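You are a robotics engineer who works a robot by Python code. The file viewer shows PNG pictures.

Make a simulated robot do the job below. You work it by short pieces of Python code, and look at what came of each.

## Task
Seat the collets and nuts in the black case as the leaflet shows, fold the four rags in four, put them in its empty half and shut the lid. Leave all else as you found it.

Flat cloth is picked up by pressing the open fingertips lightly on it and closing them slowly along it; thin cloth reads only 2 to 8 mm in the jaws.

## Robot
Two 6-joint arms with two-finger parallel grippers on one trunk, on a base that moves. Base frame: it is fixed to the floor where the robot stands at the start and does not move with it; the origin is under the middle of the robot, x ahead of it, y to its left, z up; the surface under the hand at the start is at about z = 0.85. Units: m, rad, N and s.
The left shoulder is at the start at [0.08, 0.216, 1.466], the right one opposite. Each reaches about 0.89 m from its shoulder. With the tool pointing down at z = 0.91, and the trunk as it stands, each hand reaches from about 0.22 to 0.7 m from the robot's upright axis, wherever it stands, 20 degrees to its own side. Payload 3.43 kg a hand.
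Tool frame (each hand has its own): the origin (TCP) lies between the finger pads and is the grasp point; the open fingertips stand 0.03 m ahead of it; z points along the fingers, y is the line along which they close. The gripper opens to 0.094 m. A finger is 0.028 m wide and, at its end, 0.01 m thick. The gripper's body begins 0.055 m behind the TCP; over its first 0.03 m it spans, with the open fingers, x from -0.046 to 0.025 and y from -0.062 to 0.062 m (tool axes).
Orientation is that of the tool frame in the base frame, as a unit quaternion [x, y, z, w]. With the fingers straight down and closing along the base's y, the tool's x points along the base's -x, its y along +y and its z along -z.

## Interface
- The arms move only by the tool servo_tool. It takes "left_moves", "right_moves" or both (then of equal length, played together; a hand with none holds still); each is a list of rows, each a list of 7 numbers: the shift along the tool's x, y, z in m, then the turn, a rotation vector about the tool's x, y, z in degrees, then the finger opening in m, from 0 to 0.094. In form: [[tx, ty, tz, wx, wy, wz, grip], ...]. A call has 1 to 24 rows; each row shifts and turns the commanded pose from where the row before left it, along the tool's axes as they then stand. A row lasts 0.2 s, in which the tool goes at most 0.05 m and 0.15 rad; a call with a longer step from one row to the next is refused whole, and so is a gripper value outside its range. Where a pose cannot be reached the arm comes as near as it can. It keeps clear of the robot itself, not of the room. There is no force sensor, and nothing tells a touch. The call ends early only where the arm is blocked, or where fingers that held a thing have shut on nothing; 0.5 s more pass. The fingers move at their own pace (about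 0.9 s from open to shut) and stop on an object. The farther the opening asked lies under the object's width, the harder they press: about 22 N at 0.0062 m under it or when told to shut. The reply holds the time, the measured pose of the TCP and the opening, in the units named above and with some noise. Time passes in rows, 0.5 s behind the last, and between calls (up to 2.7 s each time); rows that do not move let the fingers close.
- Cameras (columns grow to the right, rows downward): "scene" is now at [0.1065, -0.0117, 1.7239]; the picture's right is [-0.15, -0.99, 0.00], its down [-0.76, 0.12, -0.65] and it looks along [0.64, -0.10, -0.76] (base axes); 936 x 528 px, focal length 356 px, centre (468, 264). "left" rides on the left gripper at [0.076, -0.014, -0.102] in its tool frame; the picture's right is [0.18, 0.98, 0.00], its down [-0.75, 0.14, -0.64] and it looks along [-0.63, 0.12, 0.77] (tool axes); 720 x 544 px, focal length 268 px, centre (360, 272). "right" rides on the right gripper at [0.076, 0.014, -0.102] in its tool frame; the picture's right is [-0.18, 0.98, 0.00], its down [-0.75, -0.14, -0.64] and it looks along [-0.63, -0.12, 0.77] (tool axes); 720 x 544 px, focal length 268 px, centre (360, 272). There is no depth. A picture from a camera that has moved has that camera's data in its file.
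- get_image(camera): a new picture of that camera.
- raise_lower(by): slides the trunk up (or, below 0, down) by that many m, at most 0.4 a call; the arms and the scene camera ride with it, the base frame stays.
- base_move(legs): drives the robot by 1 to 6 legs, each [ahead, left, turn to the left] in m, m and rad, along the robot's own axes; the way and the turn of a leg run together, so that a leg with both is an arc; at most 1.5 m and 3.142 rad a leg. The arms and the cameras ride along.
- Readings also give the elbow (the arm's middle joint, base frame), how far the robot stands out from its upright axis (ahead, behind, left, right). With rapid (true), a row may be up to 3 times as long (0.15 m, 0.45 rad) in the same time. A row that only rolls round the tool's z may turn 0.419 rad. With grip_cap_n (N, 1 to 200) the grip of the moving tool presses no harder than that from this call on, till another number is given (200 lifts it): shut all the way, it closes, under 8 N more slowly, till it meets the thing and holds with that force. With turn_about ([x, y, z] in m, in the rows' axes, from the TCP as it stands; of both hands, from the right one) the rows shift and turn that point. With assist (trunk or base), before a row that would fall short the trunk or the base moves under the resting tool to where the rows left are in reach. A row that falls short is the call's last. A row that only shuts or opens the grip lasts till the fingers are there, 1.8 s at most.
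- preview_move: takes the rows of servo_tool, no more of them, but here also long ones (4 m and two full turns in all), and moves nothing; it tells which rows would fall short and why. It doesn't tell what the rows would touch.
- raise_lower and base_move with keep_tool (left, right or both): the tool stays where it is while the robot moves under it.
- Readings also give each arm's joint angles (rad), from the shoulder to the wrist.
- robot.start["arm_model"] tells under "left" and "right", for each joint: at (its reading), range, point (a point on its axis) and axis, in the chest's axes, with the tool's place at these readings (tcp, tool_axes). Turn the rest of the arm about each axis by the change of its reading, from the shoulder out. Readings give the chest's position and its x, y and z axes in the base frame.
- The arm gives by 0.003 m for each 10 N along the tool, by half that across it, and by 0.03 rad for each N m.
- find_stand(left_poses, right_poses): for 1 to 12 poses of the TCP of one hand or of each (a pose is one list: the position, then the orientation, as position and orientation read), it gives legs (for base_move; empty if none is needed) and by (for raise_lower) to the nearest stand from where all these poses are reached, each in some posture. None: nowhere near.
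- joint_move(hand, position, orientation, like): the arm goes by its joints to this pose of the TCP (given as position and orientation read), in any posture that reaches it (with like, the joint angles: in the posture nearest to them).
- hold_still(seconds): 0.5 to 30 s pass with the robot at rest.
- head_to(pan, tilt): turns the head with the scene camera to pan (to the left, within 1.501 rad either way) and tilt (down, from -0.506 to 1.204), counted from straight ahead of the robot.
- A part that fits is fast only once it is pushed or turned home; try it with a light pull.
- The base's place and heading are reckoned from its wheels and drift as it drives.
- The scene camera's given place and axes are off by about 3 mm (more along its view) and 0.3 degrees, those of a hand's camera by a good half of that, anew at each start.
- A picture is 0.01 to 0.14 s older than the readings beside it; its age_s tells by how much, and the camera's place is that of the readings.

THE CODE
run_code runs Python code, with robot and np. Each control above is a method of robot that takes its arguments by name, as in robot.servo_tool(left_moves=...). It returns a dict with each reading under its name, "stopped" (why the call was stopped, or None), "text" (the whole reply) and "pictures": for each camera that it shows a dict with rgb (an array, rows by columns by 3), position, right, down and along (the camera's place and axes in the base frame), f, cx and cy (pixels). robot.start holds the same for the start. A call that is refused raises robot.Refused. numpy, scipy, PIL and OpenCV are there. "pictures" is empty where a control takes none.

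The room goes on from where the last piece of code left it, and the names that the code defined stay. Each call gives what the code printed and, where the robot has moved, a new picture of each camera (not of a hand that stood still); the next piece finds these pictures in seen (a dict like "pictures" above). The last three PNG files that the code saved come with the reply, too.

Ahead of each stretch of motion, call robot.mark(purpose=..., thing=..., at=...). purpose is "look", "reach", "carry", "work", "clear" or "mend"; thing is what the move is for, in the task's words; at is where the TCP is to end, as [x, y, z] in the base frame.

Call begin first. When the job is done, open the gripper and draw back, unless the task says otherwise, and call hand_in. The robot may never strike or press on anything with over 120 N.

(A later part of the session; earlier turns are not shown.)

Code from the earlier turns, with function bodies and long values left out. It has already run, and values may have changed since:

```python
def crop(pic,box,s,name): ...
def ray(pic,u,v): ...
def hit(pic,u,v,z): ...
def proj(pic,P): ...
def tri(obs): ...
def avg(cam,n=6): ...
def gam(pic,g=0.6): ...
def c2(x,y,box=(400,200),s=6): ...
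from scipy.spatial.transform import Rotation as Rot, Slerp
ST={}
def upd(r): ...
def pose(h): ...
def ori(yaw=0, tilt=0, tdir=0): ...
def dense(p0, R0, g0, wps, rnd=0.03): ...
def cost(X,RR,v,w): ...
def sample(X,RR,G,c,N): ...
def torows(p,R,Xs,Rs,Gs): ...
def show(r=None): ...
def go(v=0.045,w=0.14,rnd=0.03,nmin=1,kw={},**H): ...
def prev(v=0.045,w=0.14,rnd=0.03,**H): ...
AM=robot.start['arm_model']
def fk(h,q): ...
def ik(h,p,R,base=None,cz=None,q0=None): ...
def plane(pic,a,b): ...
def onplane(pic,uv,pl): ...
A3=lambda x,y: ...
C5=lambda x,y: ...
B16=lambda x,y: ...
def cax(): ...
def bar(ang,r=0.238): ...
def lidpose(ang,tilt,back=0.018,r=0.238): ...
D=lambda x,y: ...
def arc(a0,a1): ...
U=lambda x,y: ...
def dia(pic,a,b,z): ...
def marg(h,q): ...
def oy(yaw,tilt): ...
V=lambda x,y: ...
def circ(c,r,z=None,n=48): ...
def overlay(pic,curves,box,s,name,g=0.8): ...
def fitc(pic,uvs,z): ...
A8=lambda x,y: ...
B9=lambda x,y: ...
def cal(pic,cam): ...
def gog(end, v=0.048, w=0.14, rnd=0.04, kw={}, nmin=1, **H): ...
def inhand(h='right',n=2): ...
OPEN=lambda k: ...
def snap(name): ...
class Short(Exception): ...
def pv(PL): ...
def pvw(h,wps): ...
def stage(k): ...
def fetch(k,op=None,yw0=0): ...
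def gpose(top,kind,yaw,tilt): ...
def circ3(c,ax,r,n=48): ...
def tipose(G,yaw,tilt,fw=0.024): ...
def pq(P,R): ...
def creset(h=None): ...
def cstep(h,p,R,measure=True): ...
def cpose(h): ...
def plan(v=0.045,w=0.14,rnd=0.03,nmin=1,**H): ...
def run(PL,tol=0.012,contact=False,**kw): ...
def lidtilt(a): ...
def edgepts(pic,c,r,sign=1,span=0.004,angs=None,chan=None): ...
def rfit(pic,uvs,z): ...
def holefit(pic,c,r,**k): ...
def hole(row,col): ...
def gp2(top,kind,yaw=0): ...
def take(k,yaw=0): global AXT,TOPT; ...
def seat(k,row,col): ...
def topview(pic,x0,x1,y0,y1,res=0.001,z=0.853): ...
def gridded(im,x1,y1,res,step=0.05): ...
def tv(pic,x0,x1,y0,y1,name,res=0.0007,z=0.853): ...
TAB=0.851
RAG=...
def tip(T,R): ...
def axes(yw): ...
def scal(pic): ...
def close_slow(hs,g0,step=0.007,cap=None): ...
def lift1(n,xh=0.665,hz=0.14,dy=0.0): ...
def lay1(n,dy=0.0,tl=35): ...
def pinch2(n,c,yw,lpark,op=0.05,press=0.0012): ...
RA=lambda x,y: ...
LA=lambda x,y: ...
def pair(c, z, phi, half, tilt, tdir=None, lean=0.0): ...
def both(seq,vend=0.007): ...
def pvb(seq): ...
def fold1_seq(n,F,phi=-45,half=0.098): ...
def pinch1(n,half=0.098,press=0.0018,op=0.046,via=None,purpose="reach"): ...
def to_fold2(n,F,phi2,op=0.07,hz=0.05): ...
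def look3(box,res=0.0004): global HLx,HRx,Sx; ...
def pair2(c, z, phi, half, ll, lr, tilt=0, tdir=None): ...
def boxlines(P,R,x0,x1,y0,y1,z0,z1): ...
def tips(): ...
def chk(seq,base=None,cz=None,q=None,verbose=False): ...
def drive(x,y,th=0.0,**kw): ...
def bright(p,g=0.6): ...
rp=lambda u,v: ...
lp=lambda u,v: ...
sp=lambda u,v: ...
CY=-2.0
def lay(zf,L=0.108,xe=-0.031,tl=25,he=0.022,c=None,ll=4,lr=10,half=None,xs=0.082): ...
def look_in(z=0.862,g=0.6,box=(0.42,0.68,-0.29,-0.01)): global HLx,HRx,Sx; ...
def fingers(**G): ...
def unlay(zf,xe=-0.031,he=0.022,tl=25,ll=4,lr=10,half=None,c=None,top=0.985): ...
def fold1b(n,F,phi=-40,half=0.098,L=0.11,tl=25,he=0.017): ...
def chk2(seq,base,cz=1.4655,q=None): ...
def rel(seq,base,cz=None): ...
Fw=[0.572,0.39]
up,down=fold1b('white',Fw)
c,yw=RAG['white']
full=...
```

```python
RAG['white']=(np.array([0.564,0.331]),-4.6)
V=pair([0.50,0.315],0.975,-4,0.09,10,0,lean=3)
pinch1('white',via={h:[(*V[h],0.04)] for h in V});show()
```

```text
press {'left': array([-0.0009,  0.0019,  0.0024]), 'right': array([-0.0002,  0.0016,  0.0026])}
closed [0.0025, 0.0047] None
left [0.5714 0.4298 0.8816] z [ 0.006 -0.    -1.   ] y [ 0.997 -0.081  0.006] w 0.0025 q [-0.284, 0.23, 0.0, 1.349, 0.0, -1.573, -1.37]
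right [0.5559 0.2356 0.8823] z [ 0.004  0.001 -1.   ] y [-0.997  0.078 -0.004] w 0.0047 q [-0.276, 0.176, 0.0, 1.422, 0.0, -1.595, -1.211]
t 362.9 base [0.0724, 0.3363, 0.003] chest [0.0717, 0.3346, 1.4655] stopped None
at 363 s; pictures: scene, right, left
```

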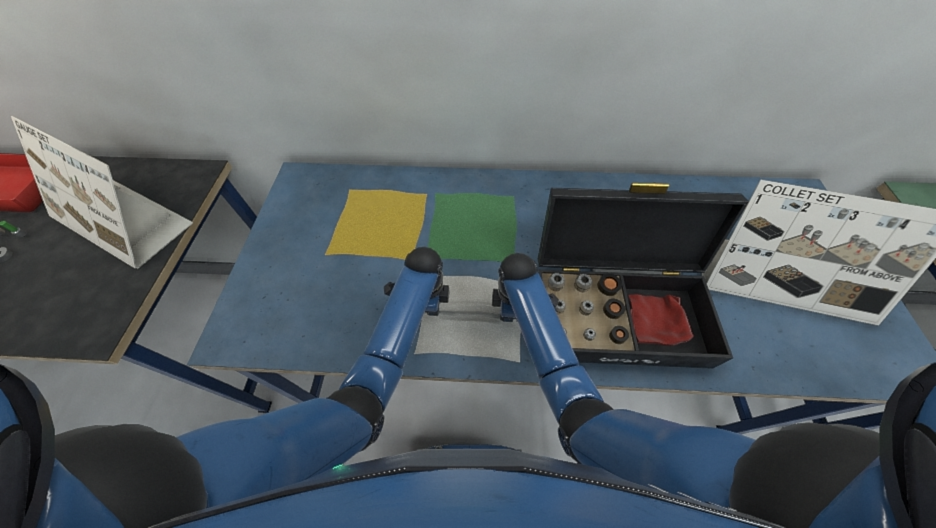

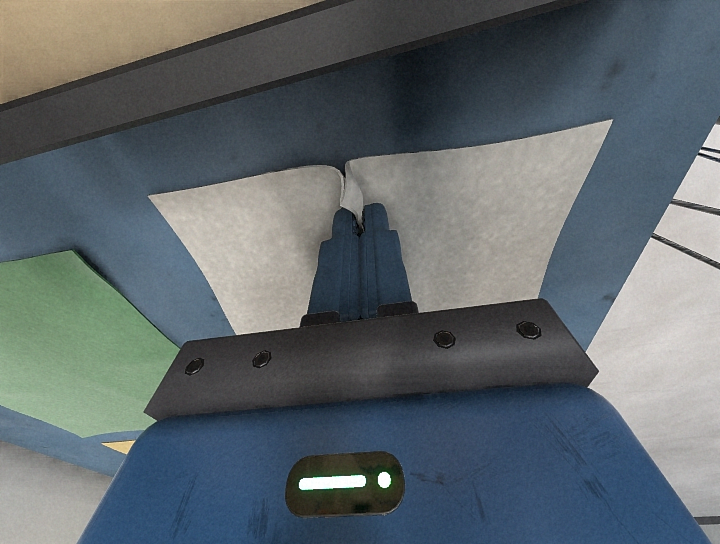

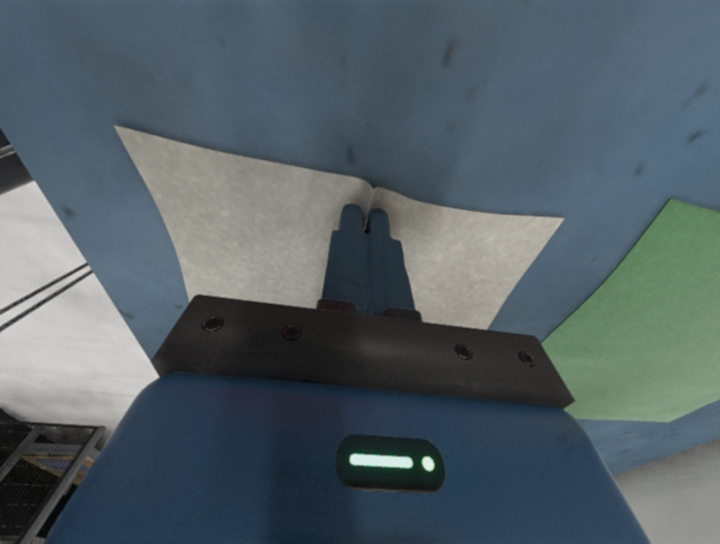

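```python
def halves(n,Rc,Lc):
    HR=cal(seen['right'],'right');HL=cal(seen['left'],'left');ex,ey=axes(RAG[n][1]);T=tips()
    for h,P,cs in(('right',HR,Rc),('left',HL,Lc)):
        print(h,[np.round([(hit(P,*c,0.853)-T[h])@ex,(hit(P,*c,0.853)-T[h])@ey],4) for c in cs])
halves('white',[(148,196),(613,120)],[(563,218),(114,125)])
crop(seen['right'],(290,130,430,260),6,'a.png')
```

```text
right [array([ 0.1067, -0.037 ]), array([-0.1146, -0.0314])]
left [array([0.1075, 0.0297]), array([-0.1175,  0.0345])]
at 363 s; pictures: a.png
```

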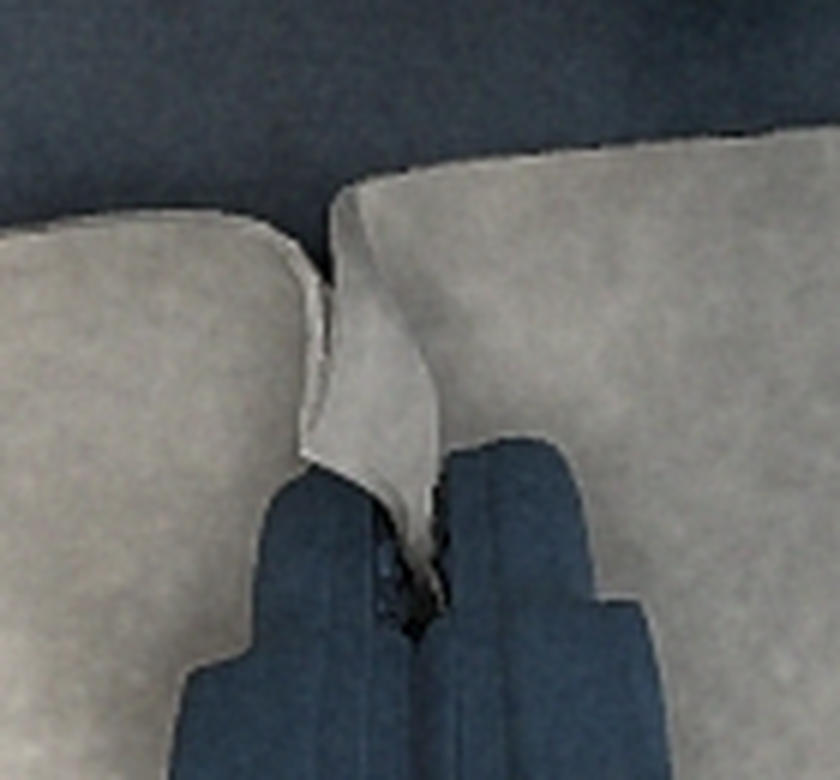

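```python
Fw=[0.572,0.39];up,down=fold1b('white',Fw,L=0.114)
H=both(up+down,0.006)
for h in H: H[h][2]=(*H[h][2][:2],None,0.010)
robot.mark(purpose="work",thing="white rag",at=list(map(float,down[-1]['right'][0])))
go(**H,v=0.032,w=0.12,rnd=0.02);show()
look3((0.40,0.76,0.20,0.60),res=0.0005)
```

```text
left [0.5897 0.5035 0.8958] z [ 0.325 -0.267 -0.907] y [ 0.695 -0.584  0.42 ] w 0.0025 q [0.016, 0.044, 0.0, 1.573, 0.288, -1.29, -2.323]
right [0.4647 0.354  0.8951] z [ 0.326 -0.274 -0.905] y [-0.694  0.58  -0.426] w 0.0025 q [-0.867, 0.066, 0.0, 1.541, -0.44, -1.604, -0.016]
t 366.5 base [0.0724, 0.3363, 0.003] chest [0.0731, 0.3348, 1.4655] stopped None
at 367 s; pictures: scene, right, left, a.png, b.png, c.png
```

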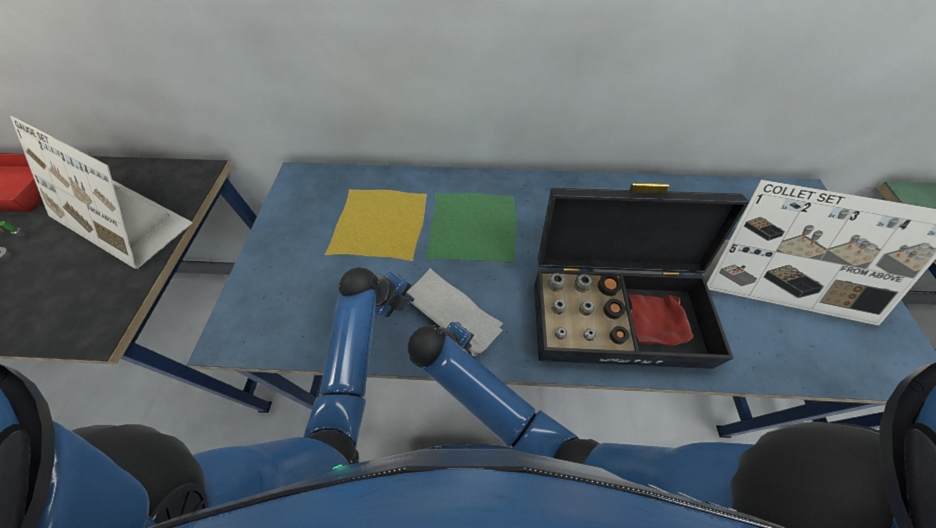

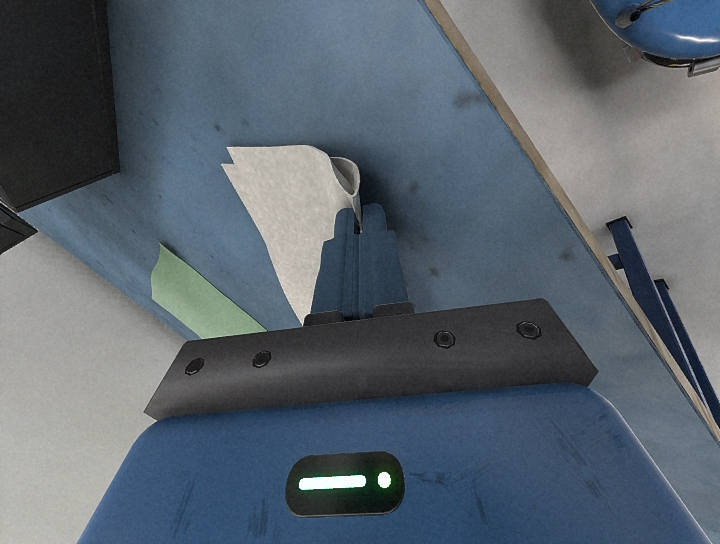

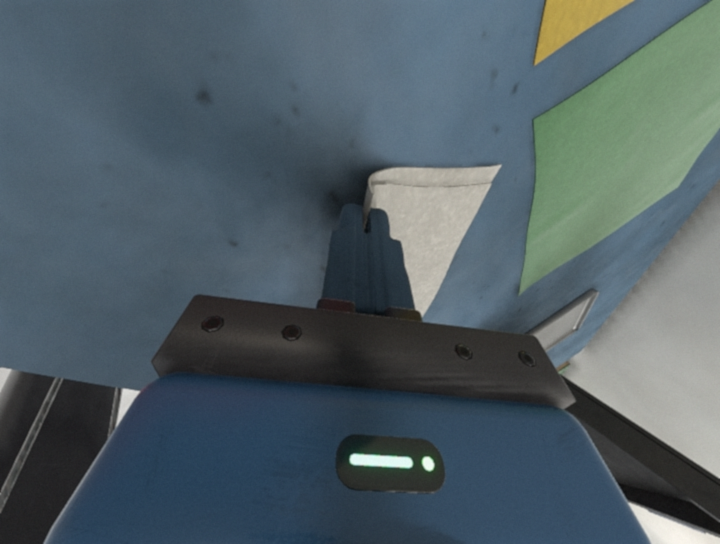

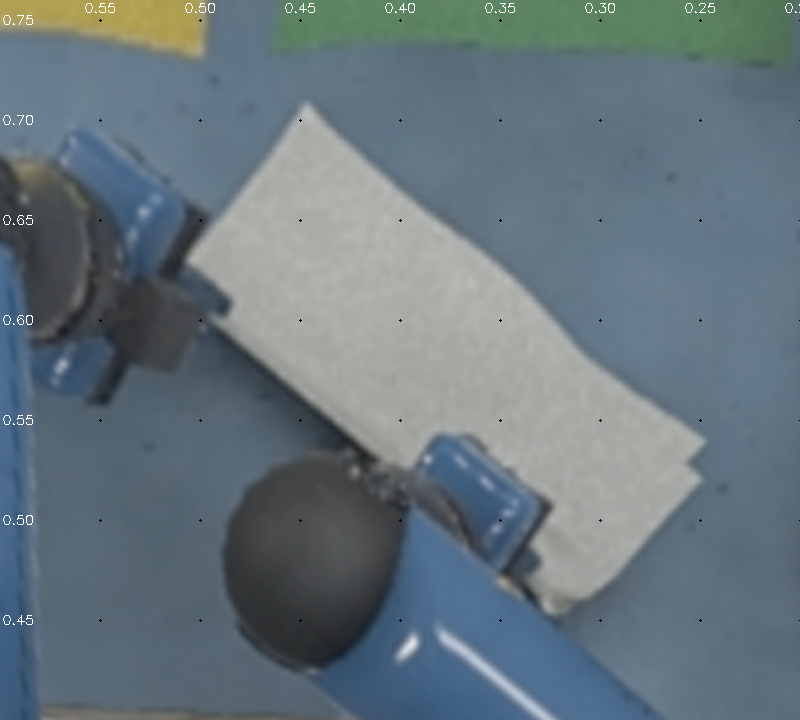

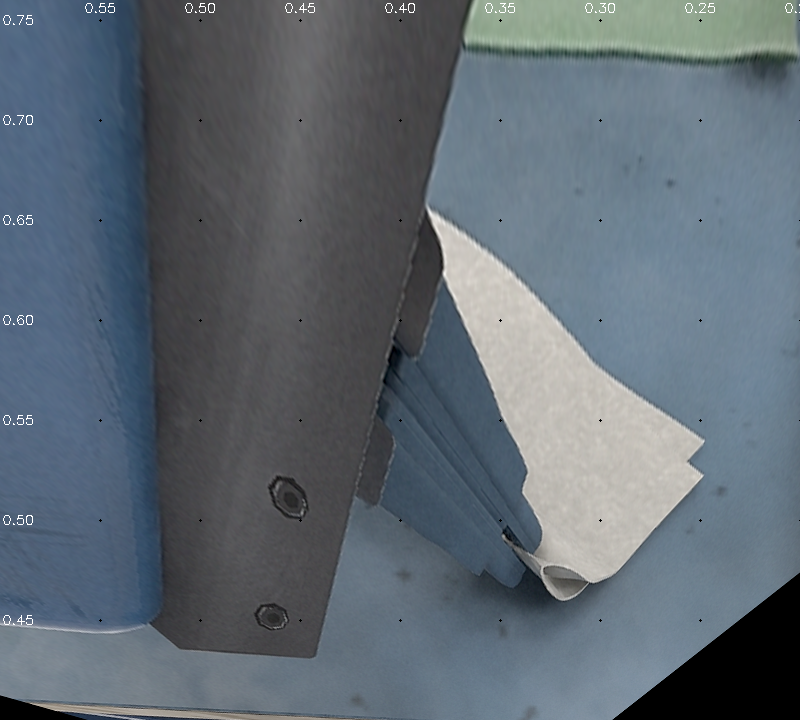

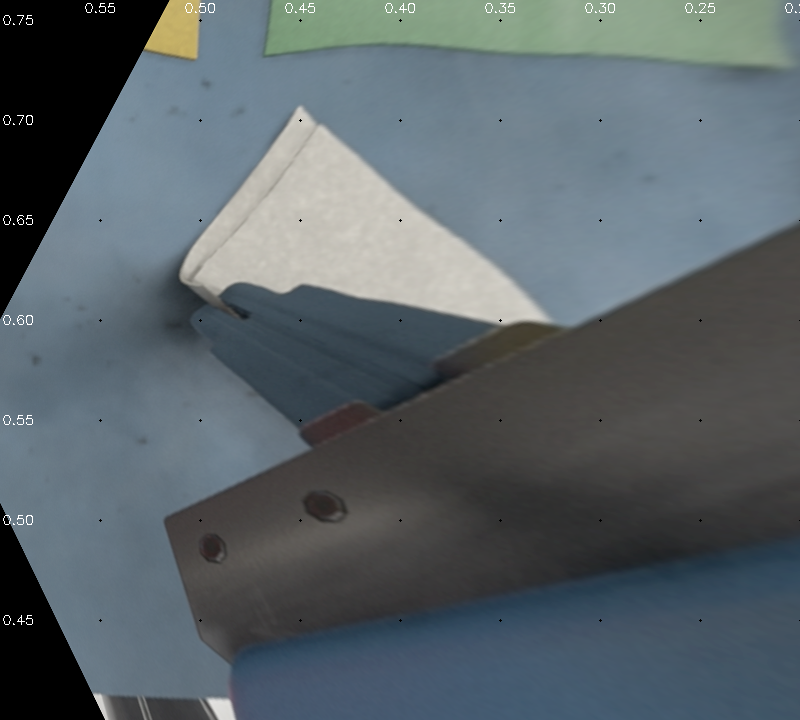

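```python
def release1(n,F,phi=-40,op=0.068,hz=0.05):
    u=axes(phi)[0][:2];F=np.array(F);phi2=phi+90
    A=pair(F+u*(-0.064),TAB+0.034,phi,0.098,24,phi)
    M=pair(F+u*(-0.03),TAB+0.075,phi2-50,0.085,8,phi,lean=2);G=pair2(F,TAB+hz,phi2,0.06,3,8)
    robot.mark(purpose="clear",thing=n+" rag",at=list(map(float,A['right'][0])))
    fingers(left=0.02,right=0.02)
    robot.mark(purpose="reach",thing=n+" rag",at=list(map(float,G['right'][0]-[0,0,hz])))
    go(**{h:[(*A[h],0.02),(*M[h],0.045),(*G[h],op,0.012)] for h in G},w=0.148,rnd=0.015)
release1('white',Fw);show()
look3((0.40,0.76,0.20,0.60),res=0.0005)
```

```text
left [0.525  0.4306 0.9317] z [ 0.039 -0.04  -0.998] y [ 0.645  0.764 -0.005] w 0.0674 q [-0.304, 0.075, 0.0, 1.705, 0.026, -1.733, -0.398]
right [0.6203 0.3482 0.9336] z [-0.105  0.091 -0.99 ] y [-0.641 -0.768 -0.003] w 0.0674 q [-0.401, 0.524, 0.0, 1.058, 0.126, -1.642, -2.033]
t 370.8 base [0.0725, 0.3363, 0.003] chest [0.073, 0.3346, 1.4655] stopped None
at 371 s; pictures: scene, right, left, a.png, b.png, c.png
```

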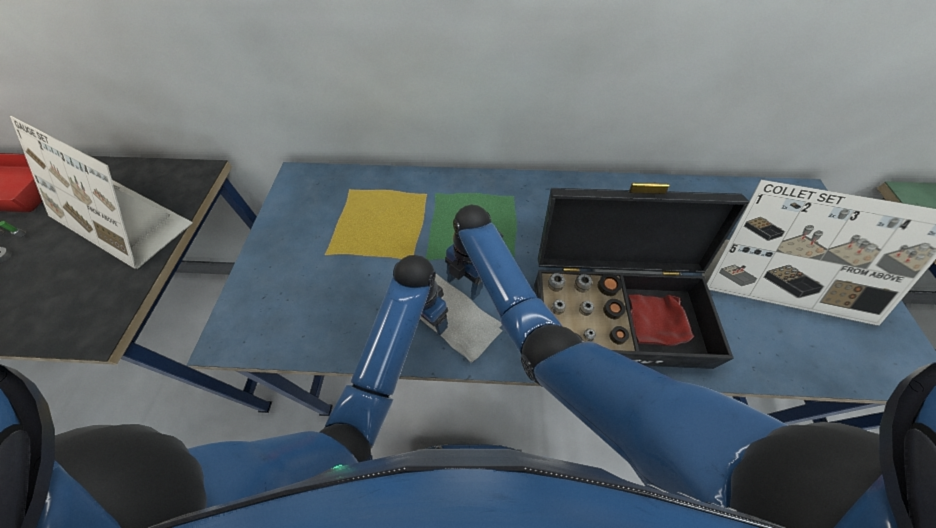

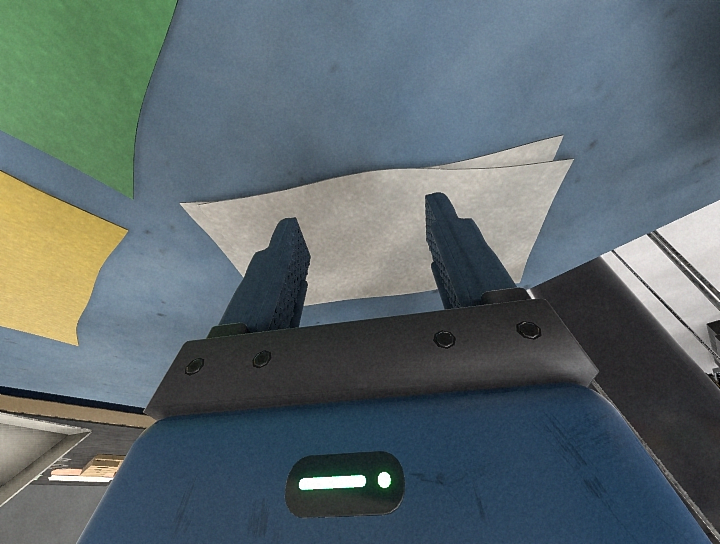

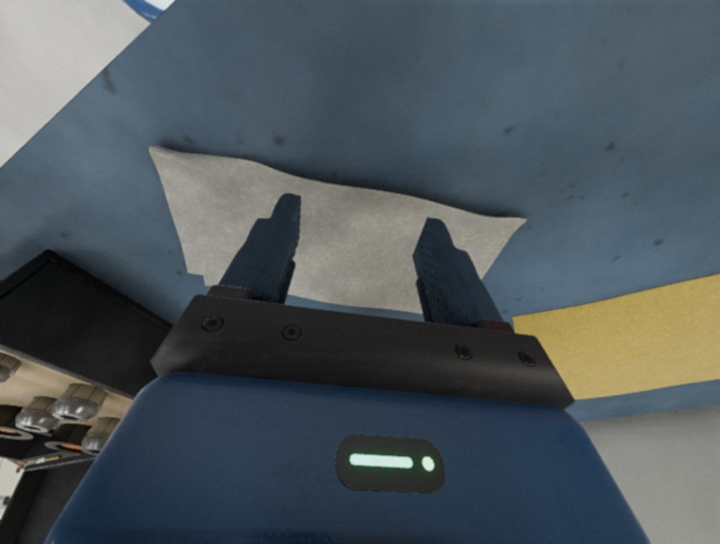

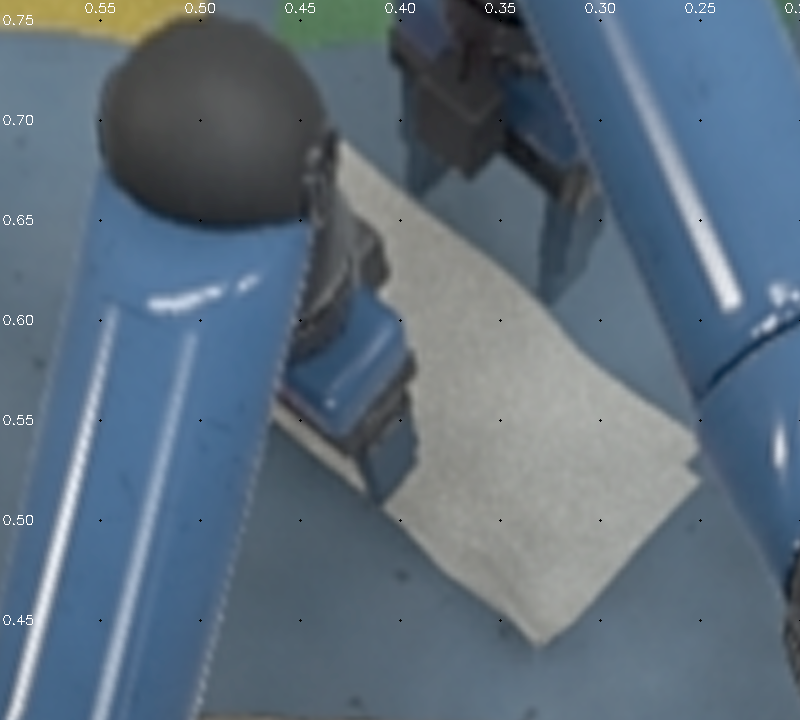

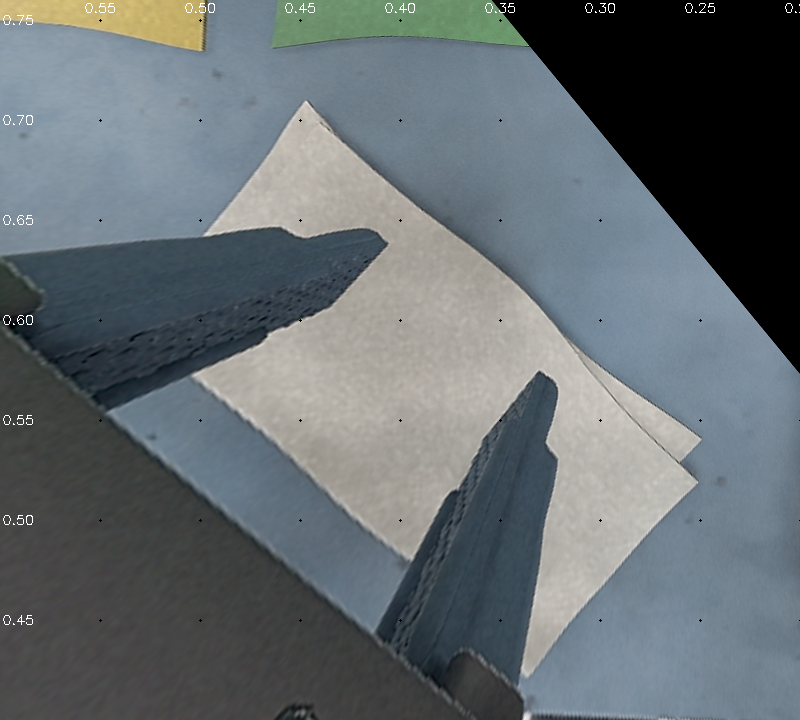

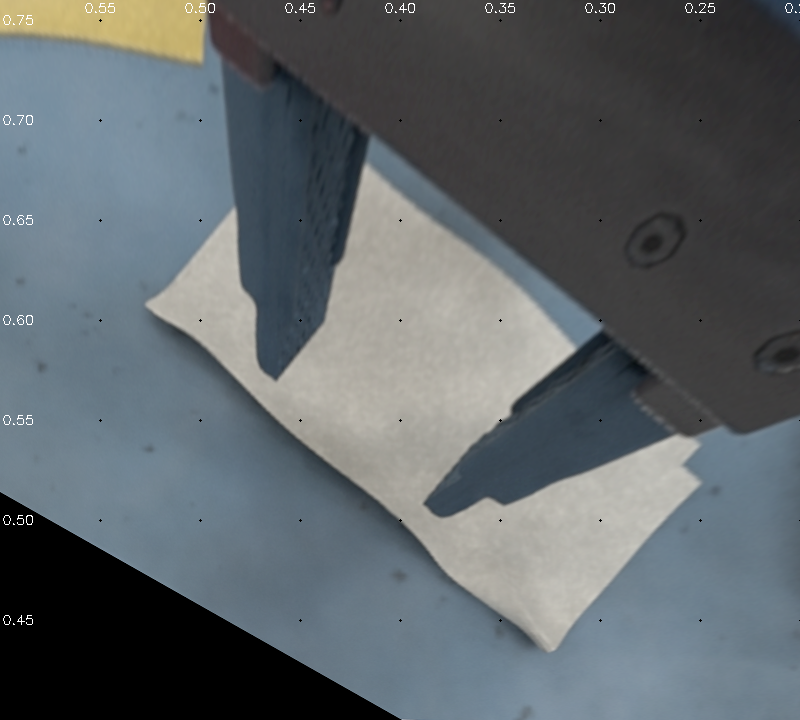

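```python
def pinch2(n,F2,phi2,half=0.045,press=0.0012,op=0.066):
    G=pair2(F2,TAB-press,phi2,half,10,3);A=pair2(F2,TAB+0.02,phi2,half+0.001,10,3)
    robot.mark(purpose="reach",thing=n+" rag",at=list(map(float,G['right'][0])))
    go(**{h:[(*A[h],op),(*G[h],op,0.004)] for h in G},kw=dict(contact=True),rnd=0.01);print('press',{h:np.round(pose(h)[0]-G[h][0],4) for h in G})
    robot.mark(purpose="work",thing=n+" rag",at=list(map(float,G['right'][0])))
    close_slow(('left','right'),op,cap=22)
F2=np.array([0.575,0.388]);PHI2=48.5
pinch2('white',F2,PHI2);show()
crop(seen['right'],(200,100,560,330),2.5,'a.png');crop(seen['left'],(200,100,560,330),2.5,'b.png')
```

```text
press {'left': array([-0.0004, -0.0001,  0.002 ]), 'right': array([0.0005, 0.0009, 0.0027])}
closed [0.0044, 0.0121] None
left [0.5377 0.421  0.8848] z [ 0.136 -0.118 -0.984] y [0.663 0.749 0.002] w 0.0044 q [-0.291, 0.051, 0.0, 1.576, 0.075, -1.463, -0.44]
right [0.6103 0.3584 0.8835] z [-0.037  0.031 -0.999] y [-0.664 -0.748  0.001] w 0.0121 q [-0.459, 0.515, 0.0, 0.918, 0.045, -1.454, -1.958]
t 378.6 base [0.0724, 0.3363, 0.003] chest [0.0716, 0.3348, 1.4655] stopped None
at 379 s; pictures: scene, right, left, a.png, b.png
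```

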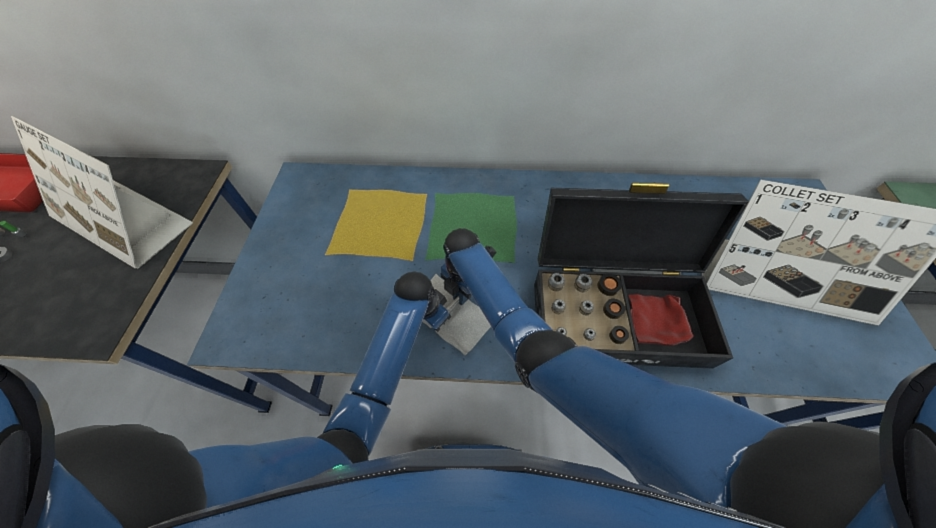

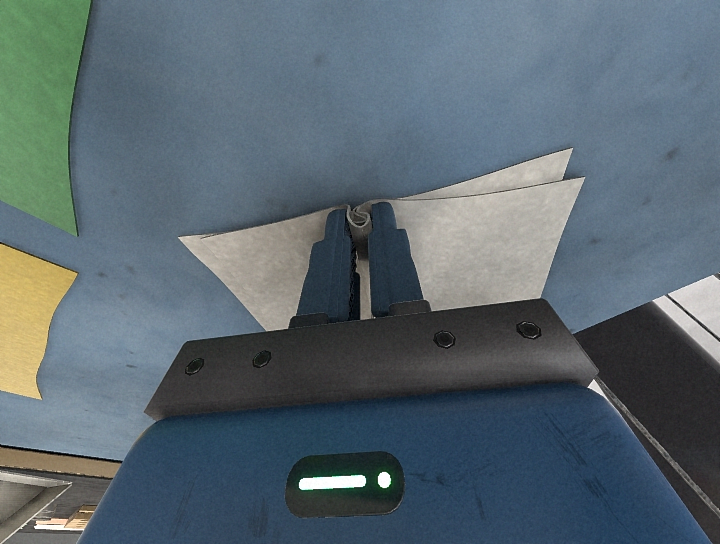

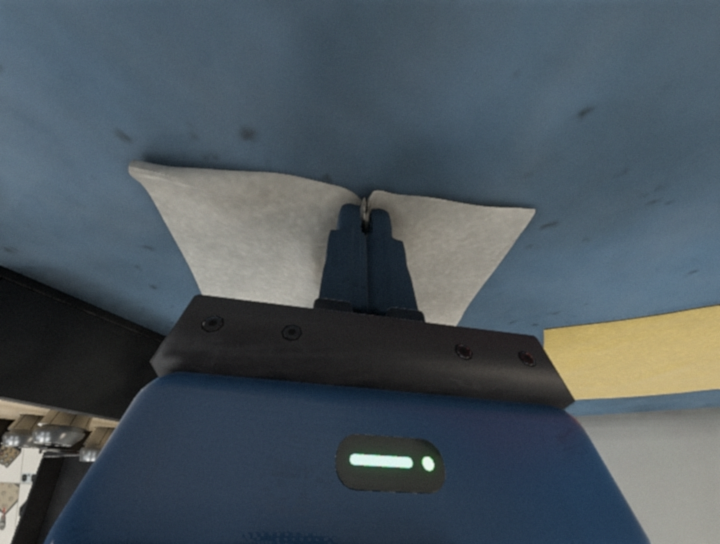

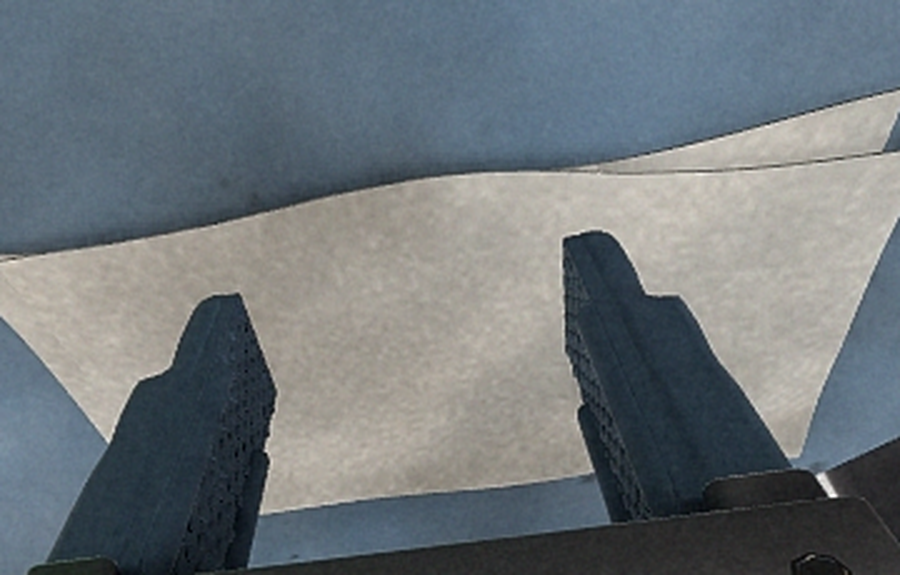

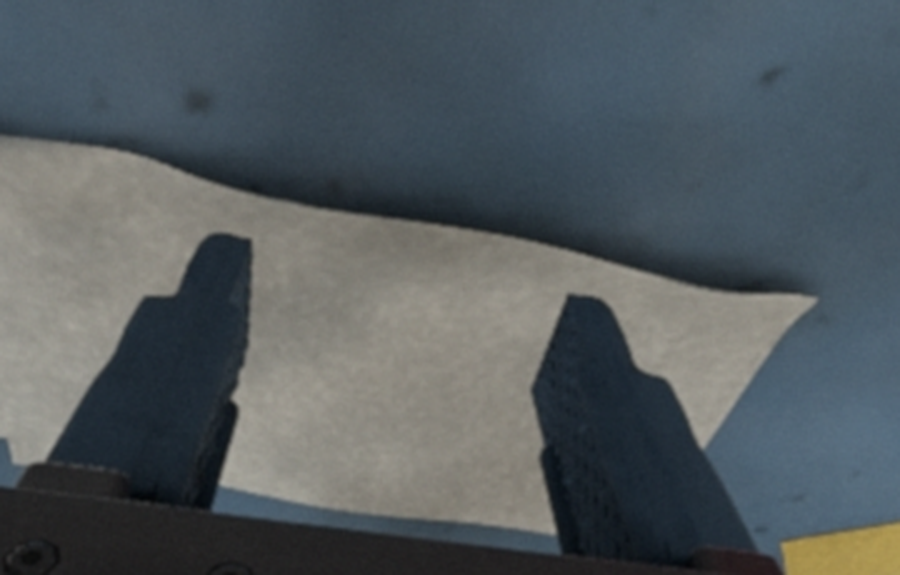

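```python
HRx=cal(avg('right',8),'right');HLx=cal(avg('left',6),'left')
crop(bright(HRx,0.7),(325,180,405,260),11,'a.png');crop(bright(HLx,0.7),(325,170,405,250),11,'b.png')
print(ST['right_gripper_width'])
ex,ey=axes(PHI2);T=tips()
for h,P,cs in(('right',HRx,[(178,238),(200,238),(573,148),(586,178)]),('left',HLx,[(535,209),(128,167)])):
    print(h,[np.round([(hit(P,*c,0.854)-T[h])@ex,(hit(P,*c,0.854)-T[h])@ey],4) for c in cs])
```

```text
0.0121
right [array([ 0.1077, -0.014 ]), array([ 0.0954, -0.0116]), array([-0.0994, -0.0244]), array([-0.1106, -0.0079])]
left [array([0.0875, 0.0308]), array([-0.1174,  0.0134])]
at 379 s; pictures: a.png, b.png
```

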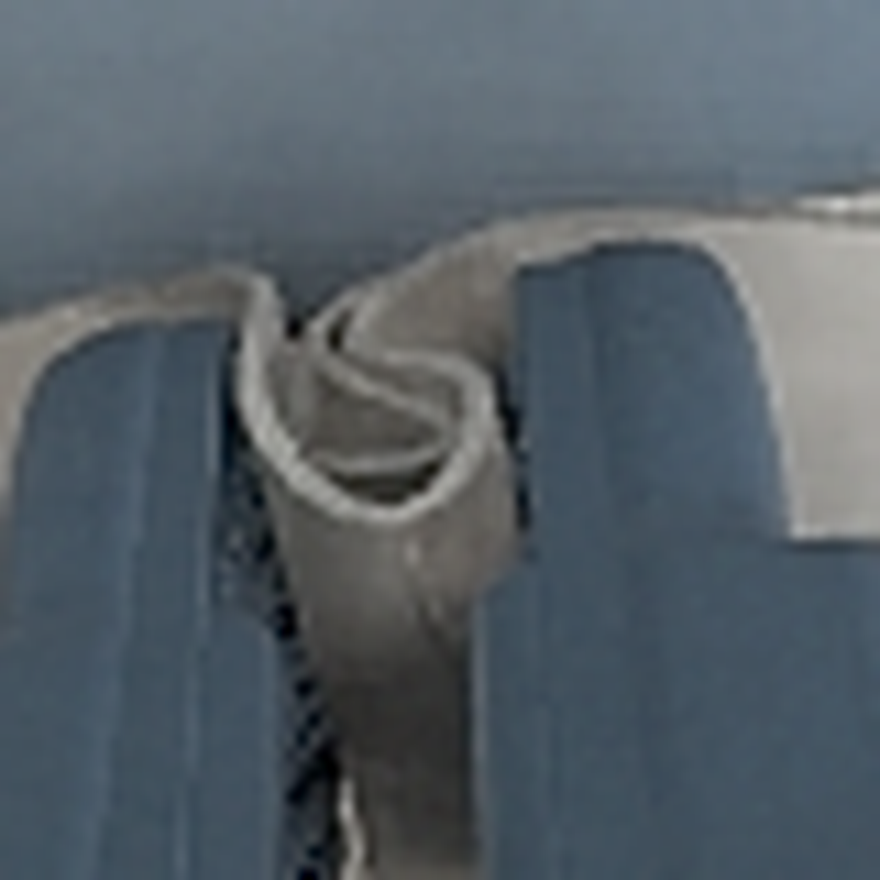

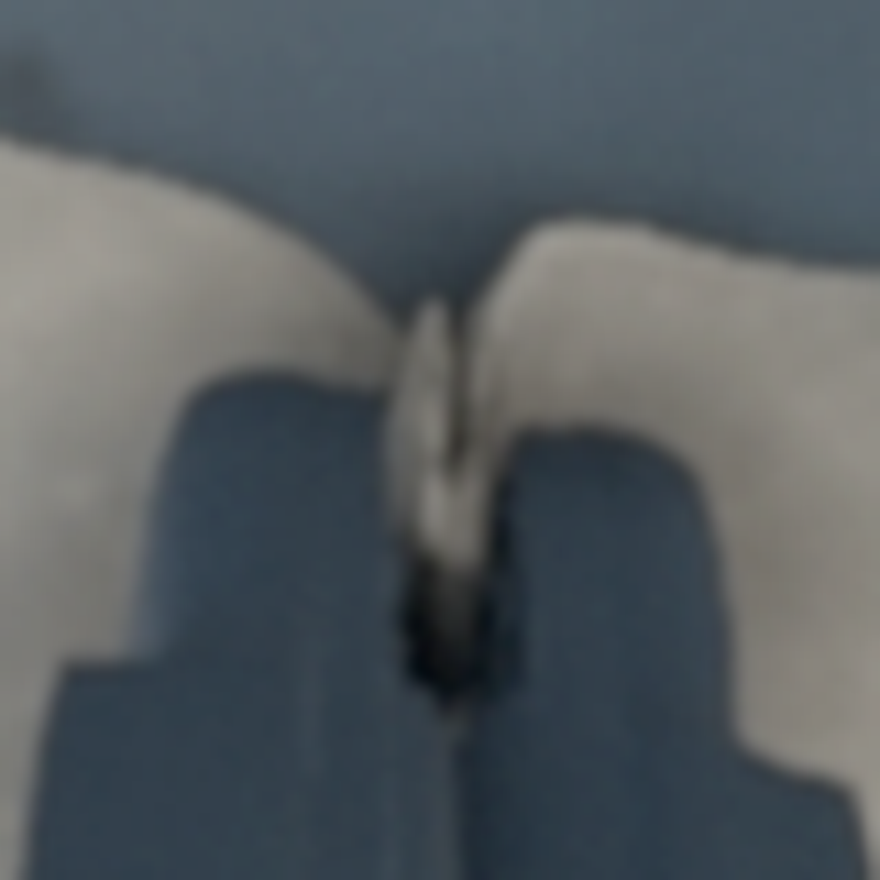

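```python
T=tips();F2=((T['left']+T['right'])/2)[:2];HALF2=np.linalg.norm((T['left']-T['right'])[:2])/2;print(F2,HALF2)
G=pair2(F2,TAB+0.05,PHI2,0.045,10,3)
robot.mark(purpose="work",thing="white rag",at=list(map(float,G['right'][0])))
go(**both([G],0.01),v=0.02);show()
HRx=cal(avg('right',6),'right');HLx=cal(avg('left',4),'left')
crop(bright(HRx,0.7),(305,150,425,270),8,'a.png');crop(bright(HRx,0.8),(200,90,560,330),2.6,'b.png')
```

```text
[0.575 0.388] 0.04500000000000004
left [0.5377 0.4213 0.9327] z [ 0.131 -0.12  -0.984] y [ 0.663  0.748 -0.003] w 0.0036 q [-0.288, 0.051, 0.0, 1.726, 0.079, -1.618, -0.431]
right [0.6096 0.3573 0.9313] z [-0.042  0.031 -0.999] y [-0.664 -0.748  0.005] w 0.0118 q [-0.457, 0.478, 0.0, 1.131, 0.047, -1.634, -1.95]
t 379.7 base [0.0724, 0.3363, 0.003] chest [0.0732, 0.3346, 1.4654] stopped None
at 380 s; pictures: scene, right, left, a.png, b.png
```

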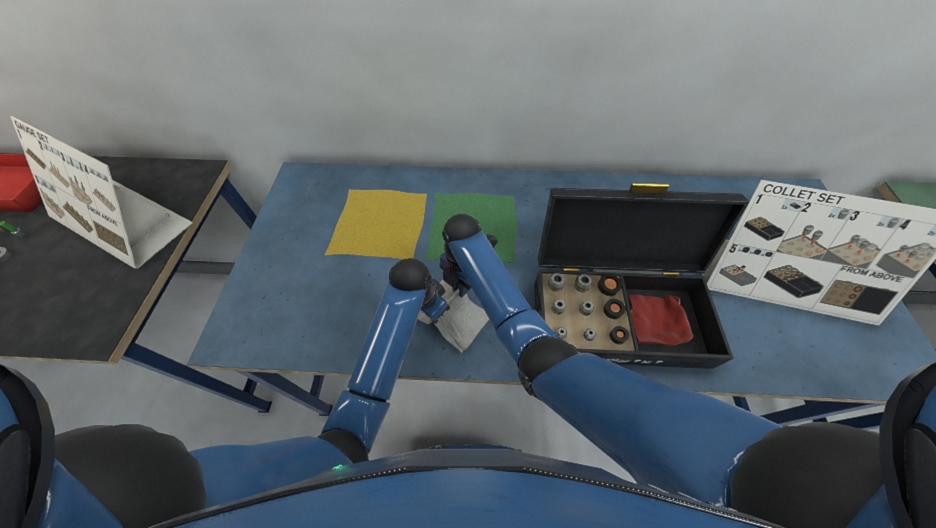

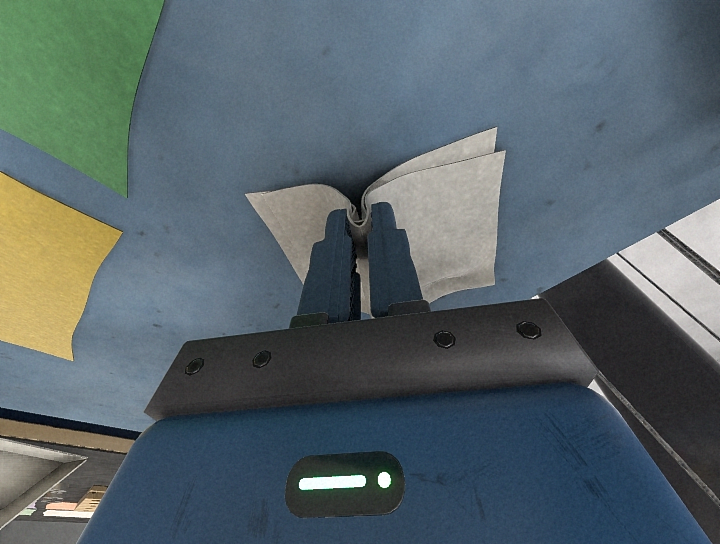

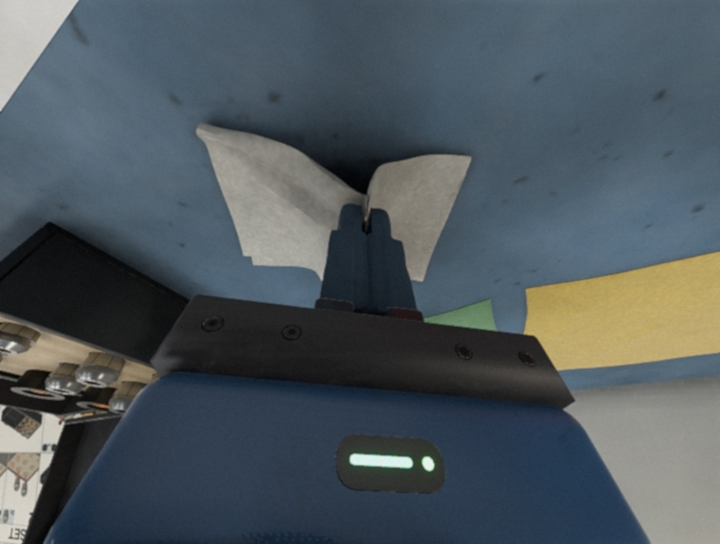

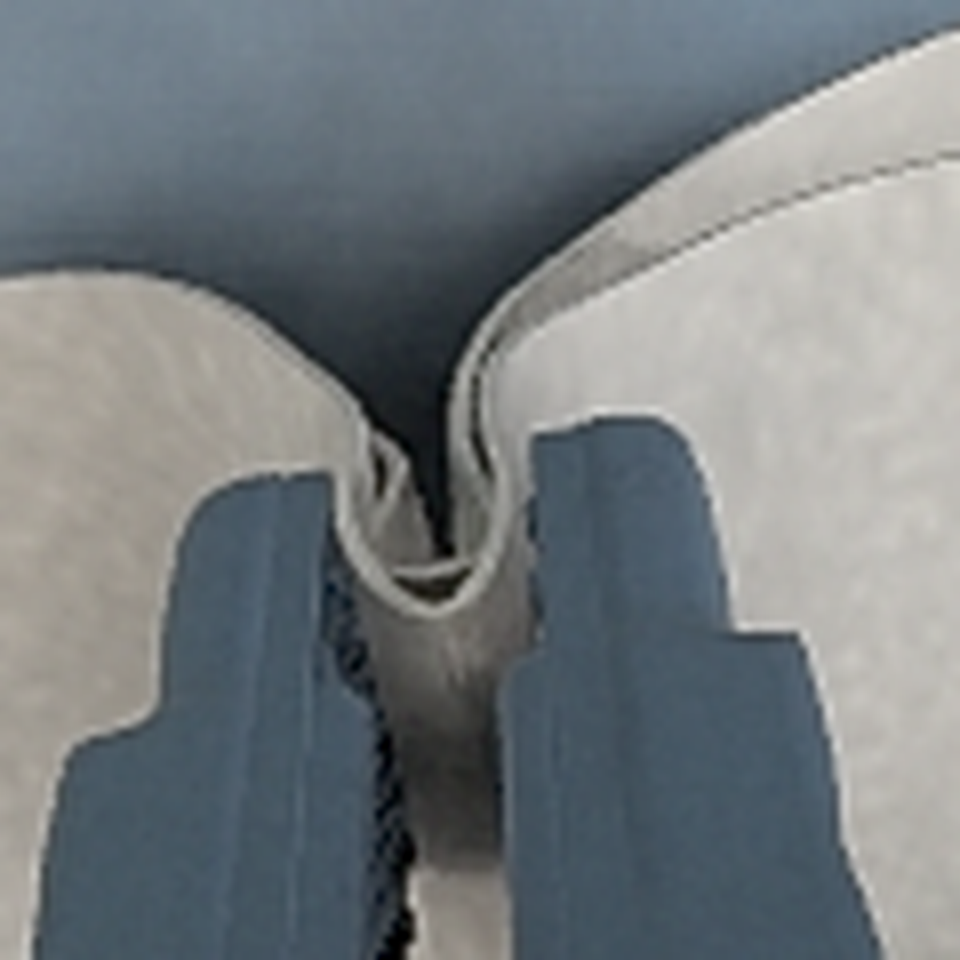

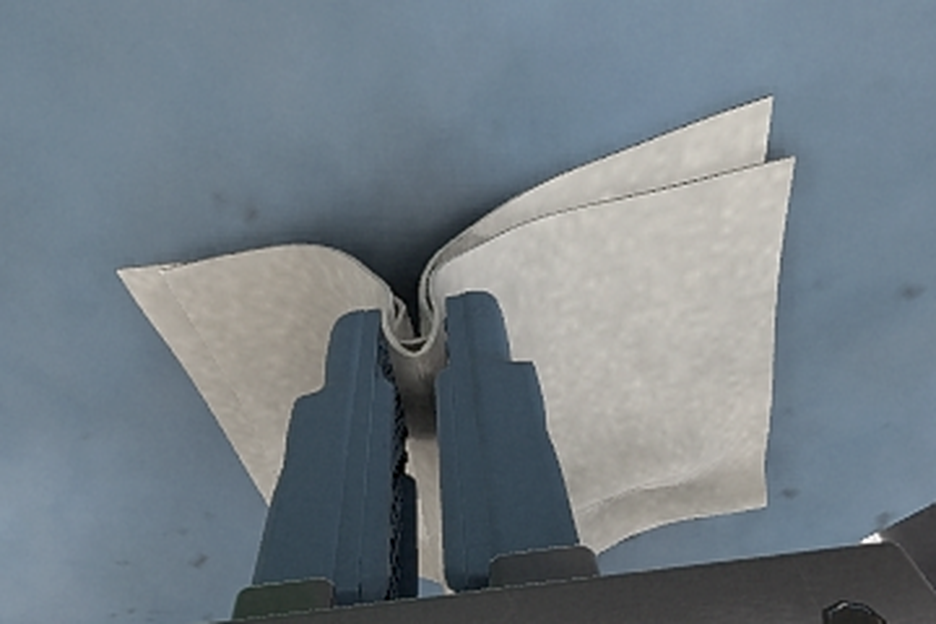

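```python
HALF2=0.045
lift=[pair2(F2,TAB+0.122,PHI2-3,HALF2,10,3,2,0),pair2([0.585,0.35],1.04,26,HALF2,10,3,17,10),pair2([0.595,0.19],1.10,CY,HALF2,10,3,28,CY)]
print(chk(lift)[0])
robot.mark(purpose="carry",thing="white rag",at=list(map(float,lift[-1]['right'][0])))
go(**both(lift,0.012),v=0.036,w=0.12);show()
if ST['right_gripper_width']>0.002 and ST['left_gripper_width']>0.002:
    robot.mark(purpose="carry",thing="white rag",at=[0.58,-0.195,1.127])
    drive(0.075,-0.005,0.0);show()
HRx=cal(avg('right',4),'right');HLx=cal(avg('left',4),'left');Sx=scal(avg('scene',4))
crop(bright(HRx,0.8),(290,100,490,320),4,'a.png');crop(bright(HLx,0.8),(240,100,440,320),4,'b.png')
tv(bright(HLx),0.38,0.70,-0.32,0.04,'c.png',res=0.0004,z=0.931)
```

```text
[[(np.float64(0.2), np.float64(0.0)), (np.float64(0.17), np.float64(0.0))], [(np.float64(0.21), np.float64(0.0)), (np.float64(0.16), np.float64(0.0))], [(np.float64(0.27), np.float64(0.0)), (np.float64(0.14), np.float64(0.0))]]
left [0.5821 0.2413 1.1287] z [ 0.458 -0.198 -0.867] y [ 0.881 -0.03   0.473] w 0.0036 q [-0.681, 0.349, 0.0, 1.894, -0.134, -1.735, -1.033]
right [0.579  0.1443 1.1272] z [ 0.468  0.038 -0.883] y [-0.884  0.03  -0.467] w 0.0116 q [-0.045, 0.115, 0.0, 2.241, 0.014, -1.866, -1.492]
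t 382.7 base [0.0724, 0.3363, 0.003] chest [0.0732, 0.335, 1.4655] stopped None
base [0.0768, 0.0047, -0.007] None
left [ 0.5827 -0.0987  1.1285] z [ 0.457 -0.196 -0.868] y [ 0.881 -0.04   0.472] w 0.0036 q [-0.682, 0.353, 0.0, 1.89, -0.14, -1.738, -1.033]
right [ 0.5788 -0.1956  1.1269] z [ 0.468  0.036 -0.883] y [-0.883  0.038 -0.467] w 0.0116 q [-0.045, 0.115, 0.0, 2.241, 0.016, -1.866, -1.492]
t 386.0 base [0.0768, 0.0047, -0.007] chest [0.0747, -0.0006, 1.4655] stopped None
at 386 s; pictures: scene, right, left, a.png, b.png, c.png
```

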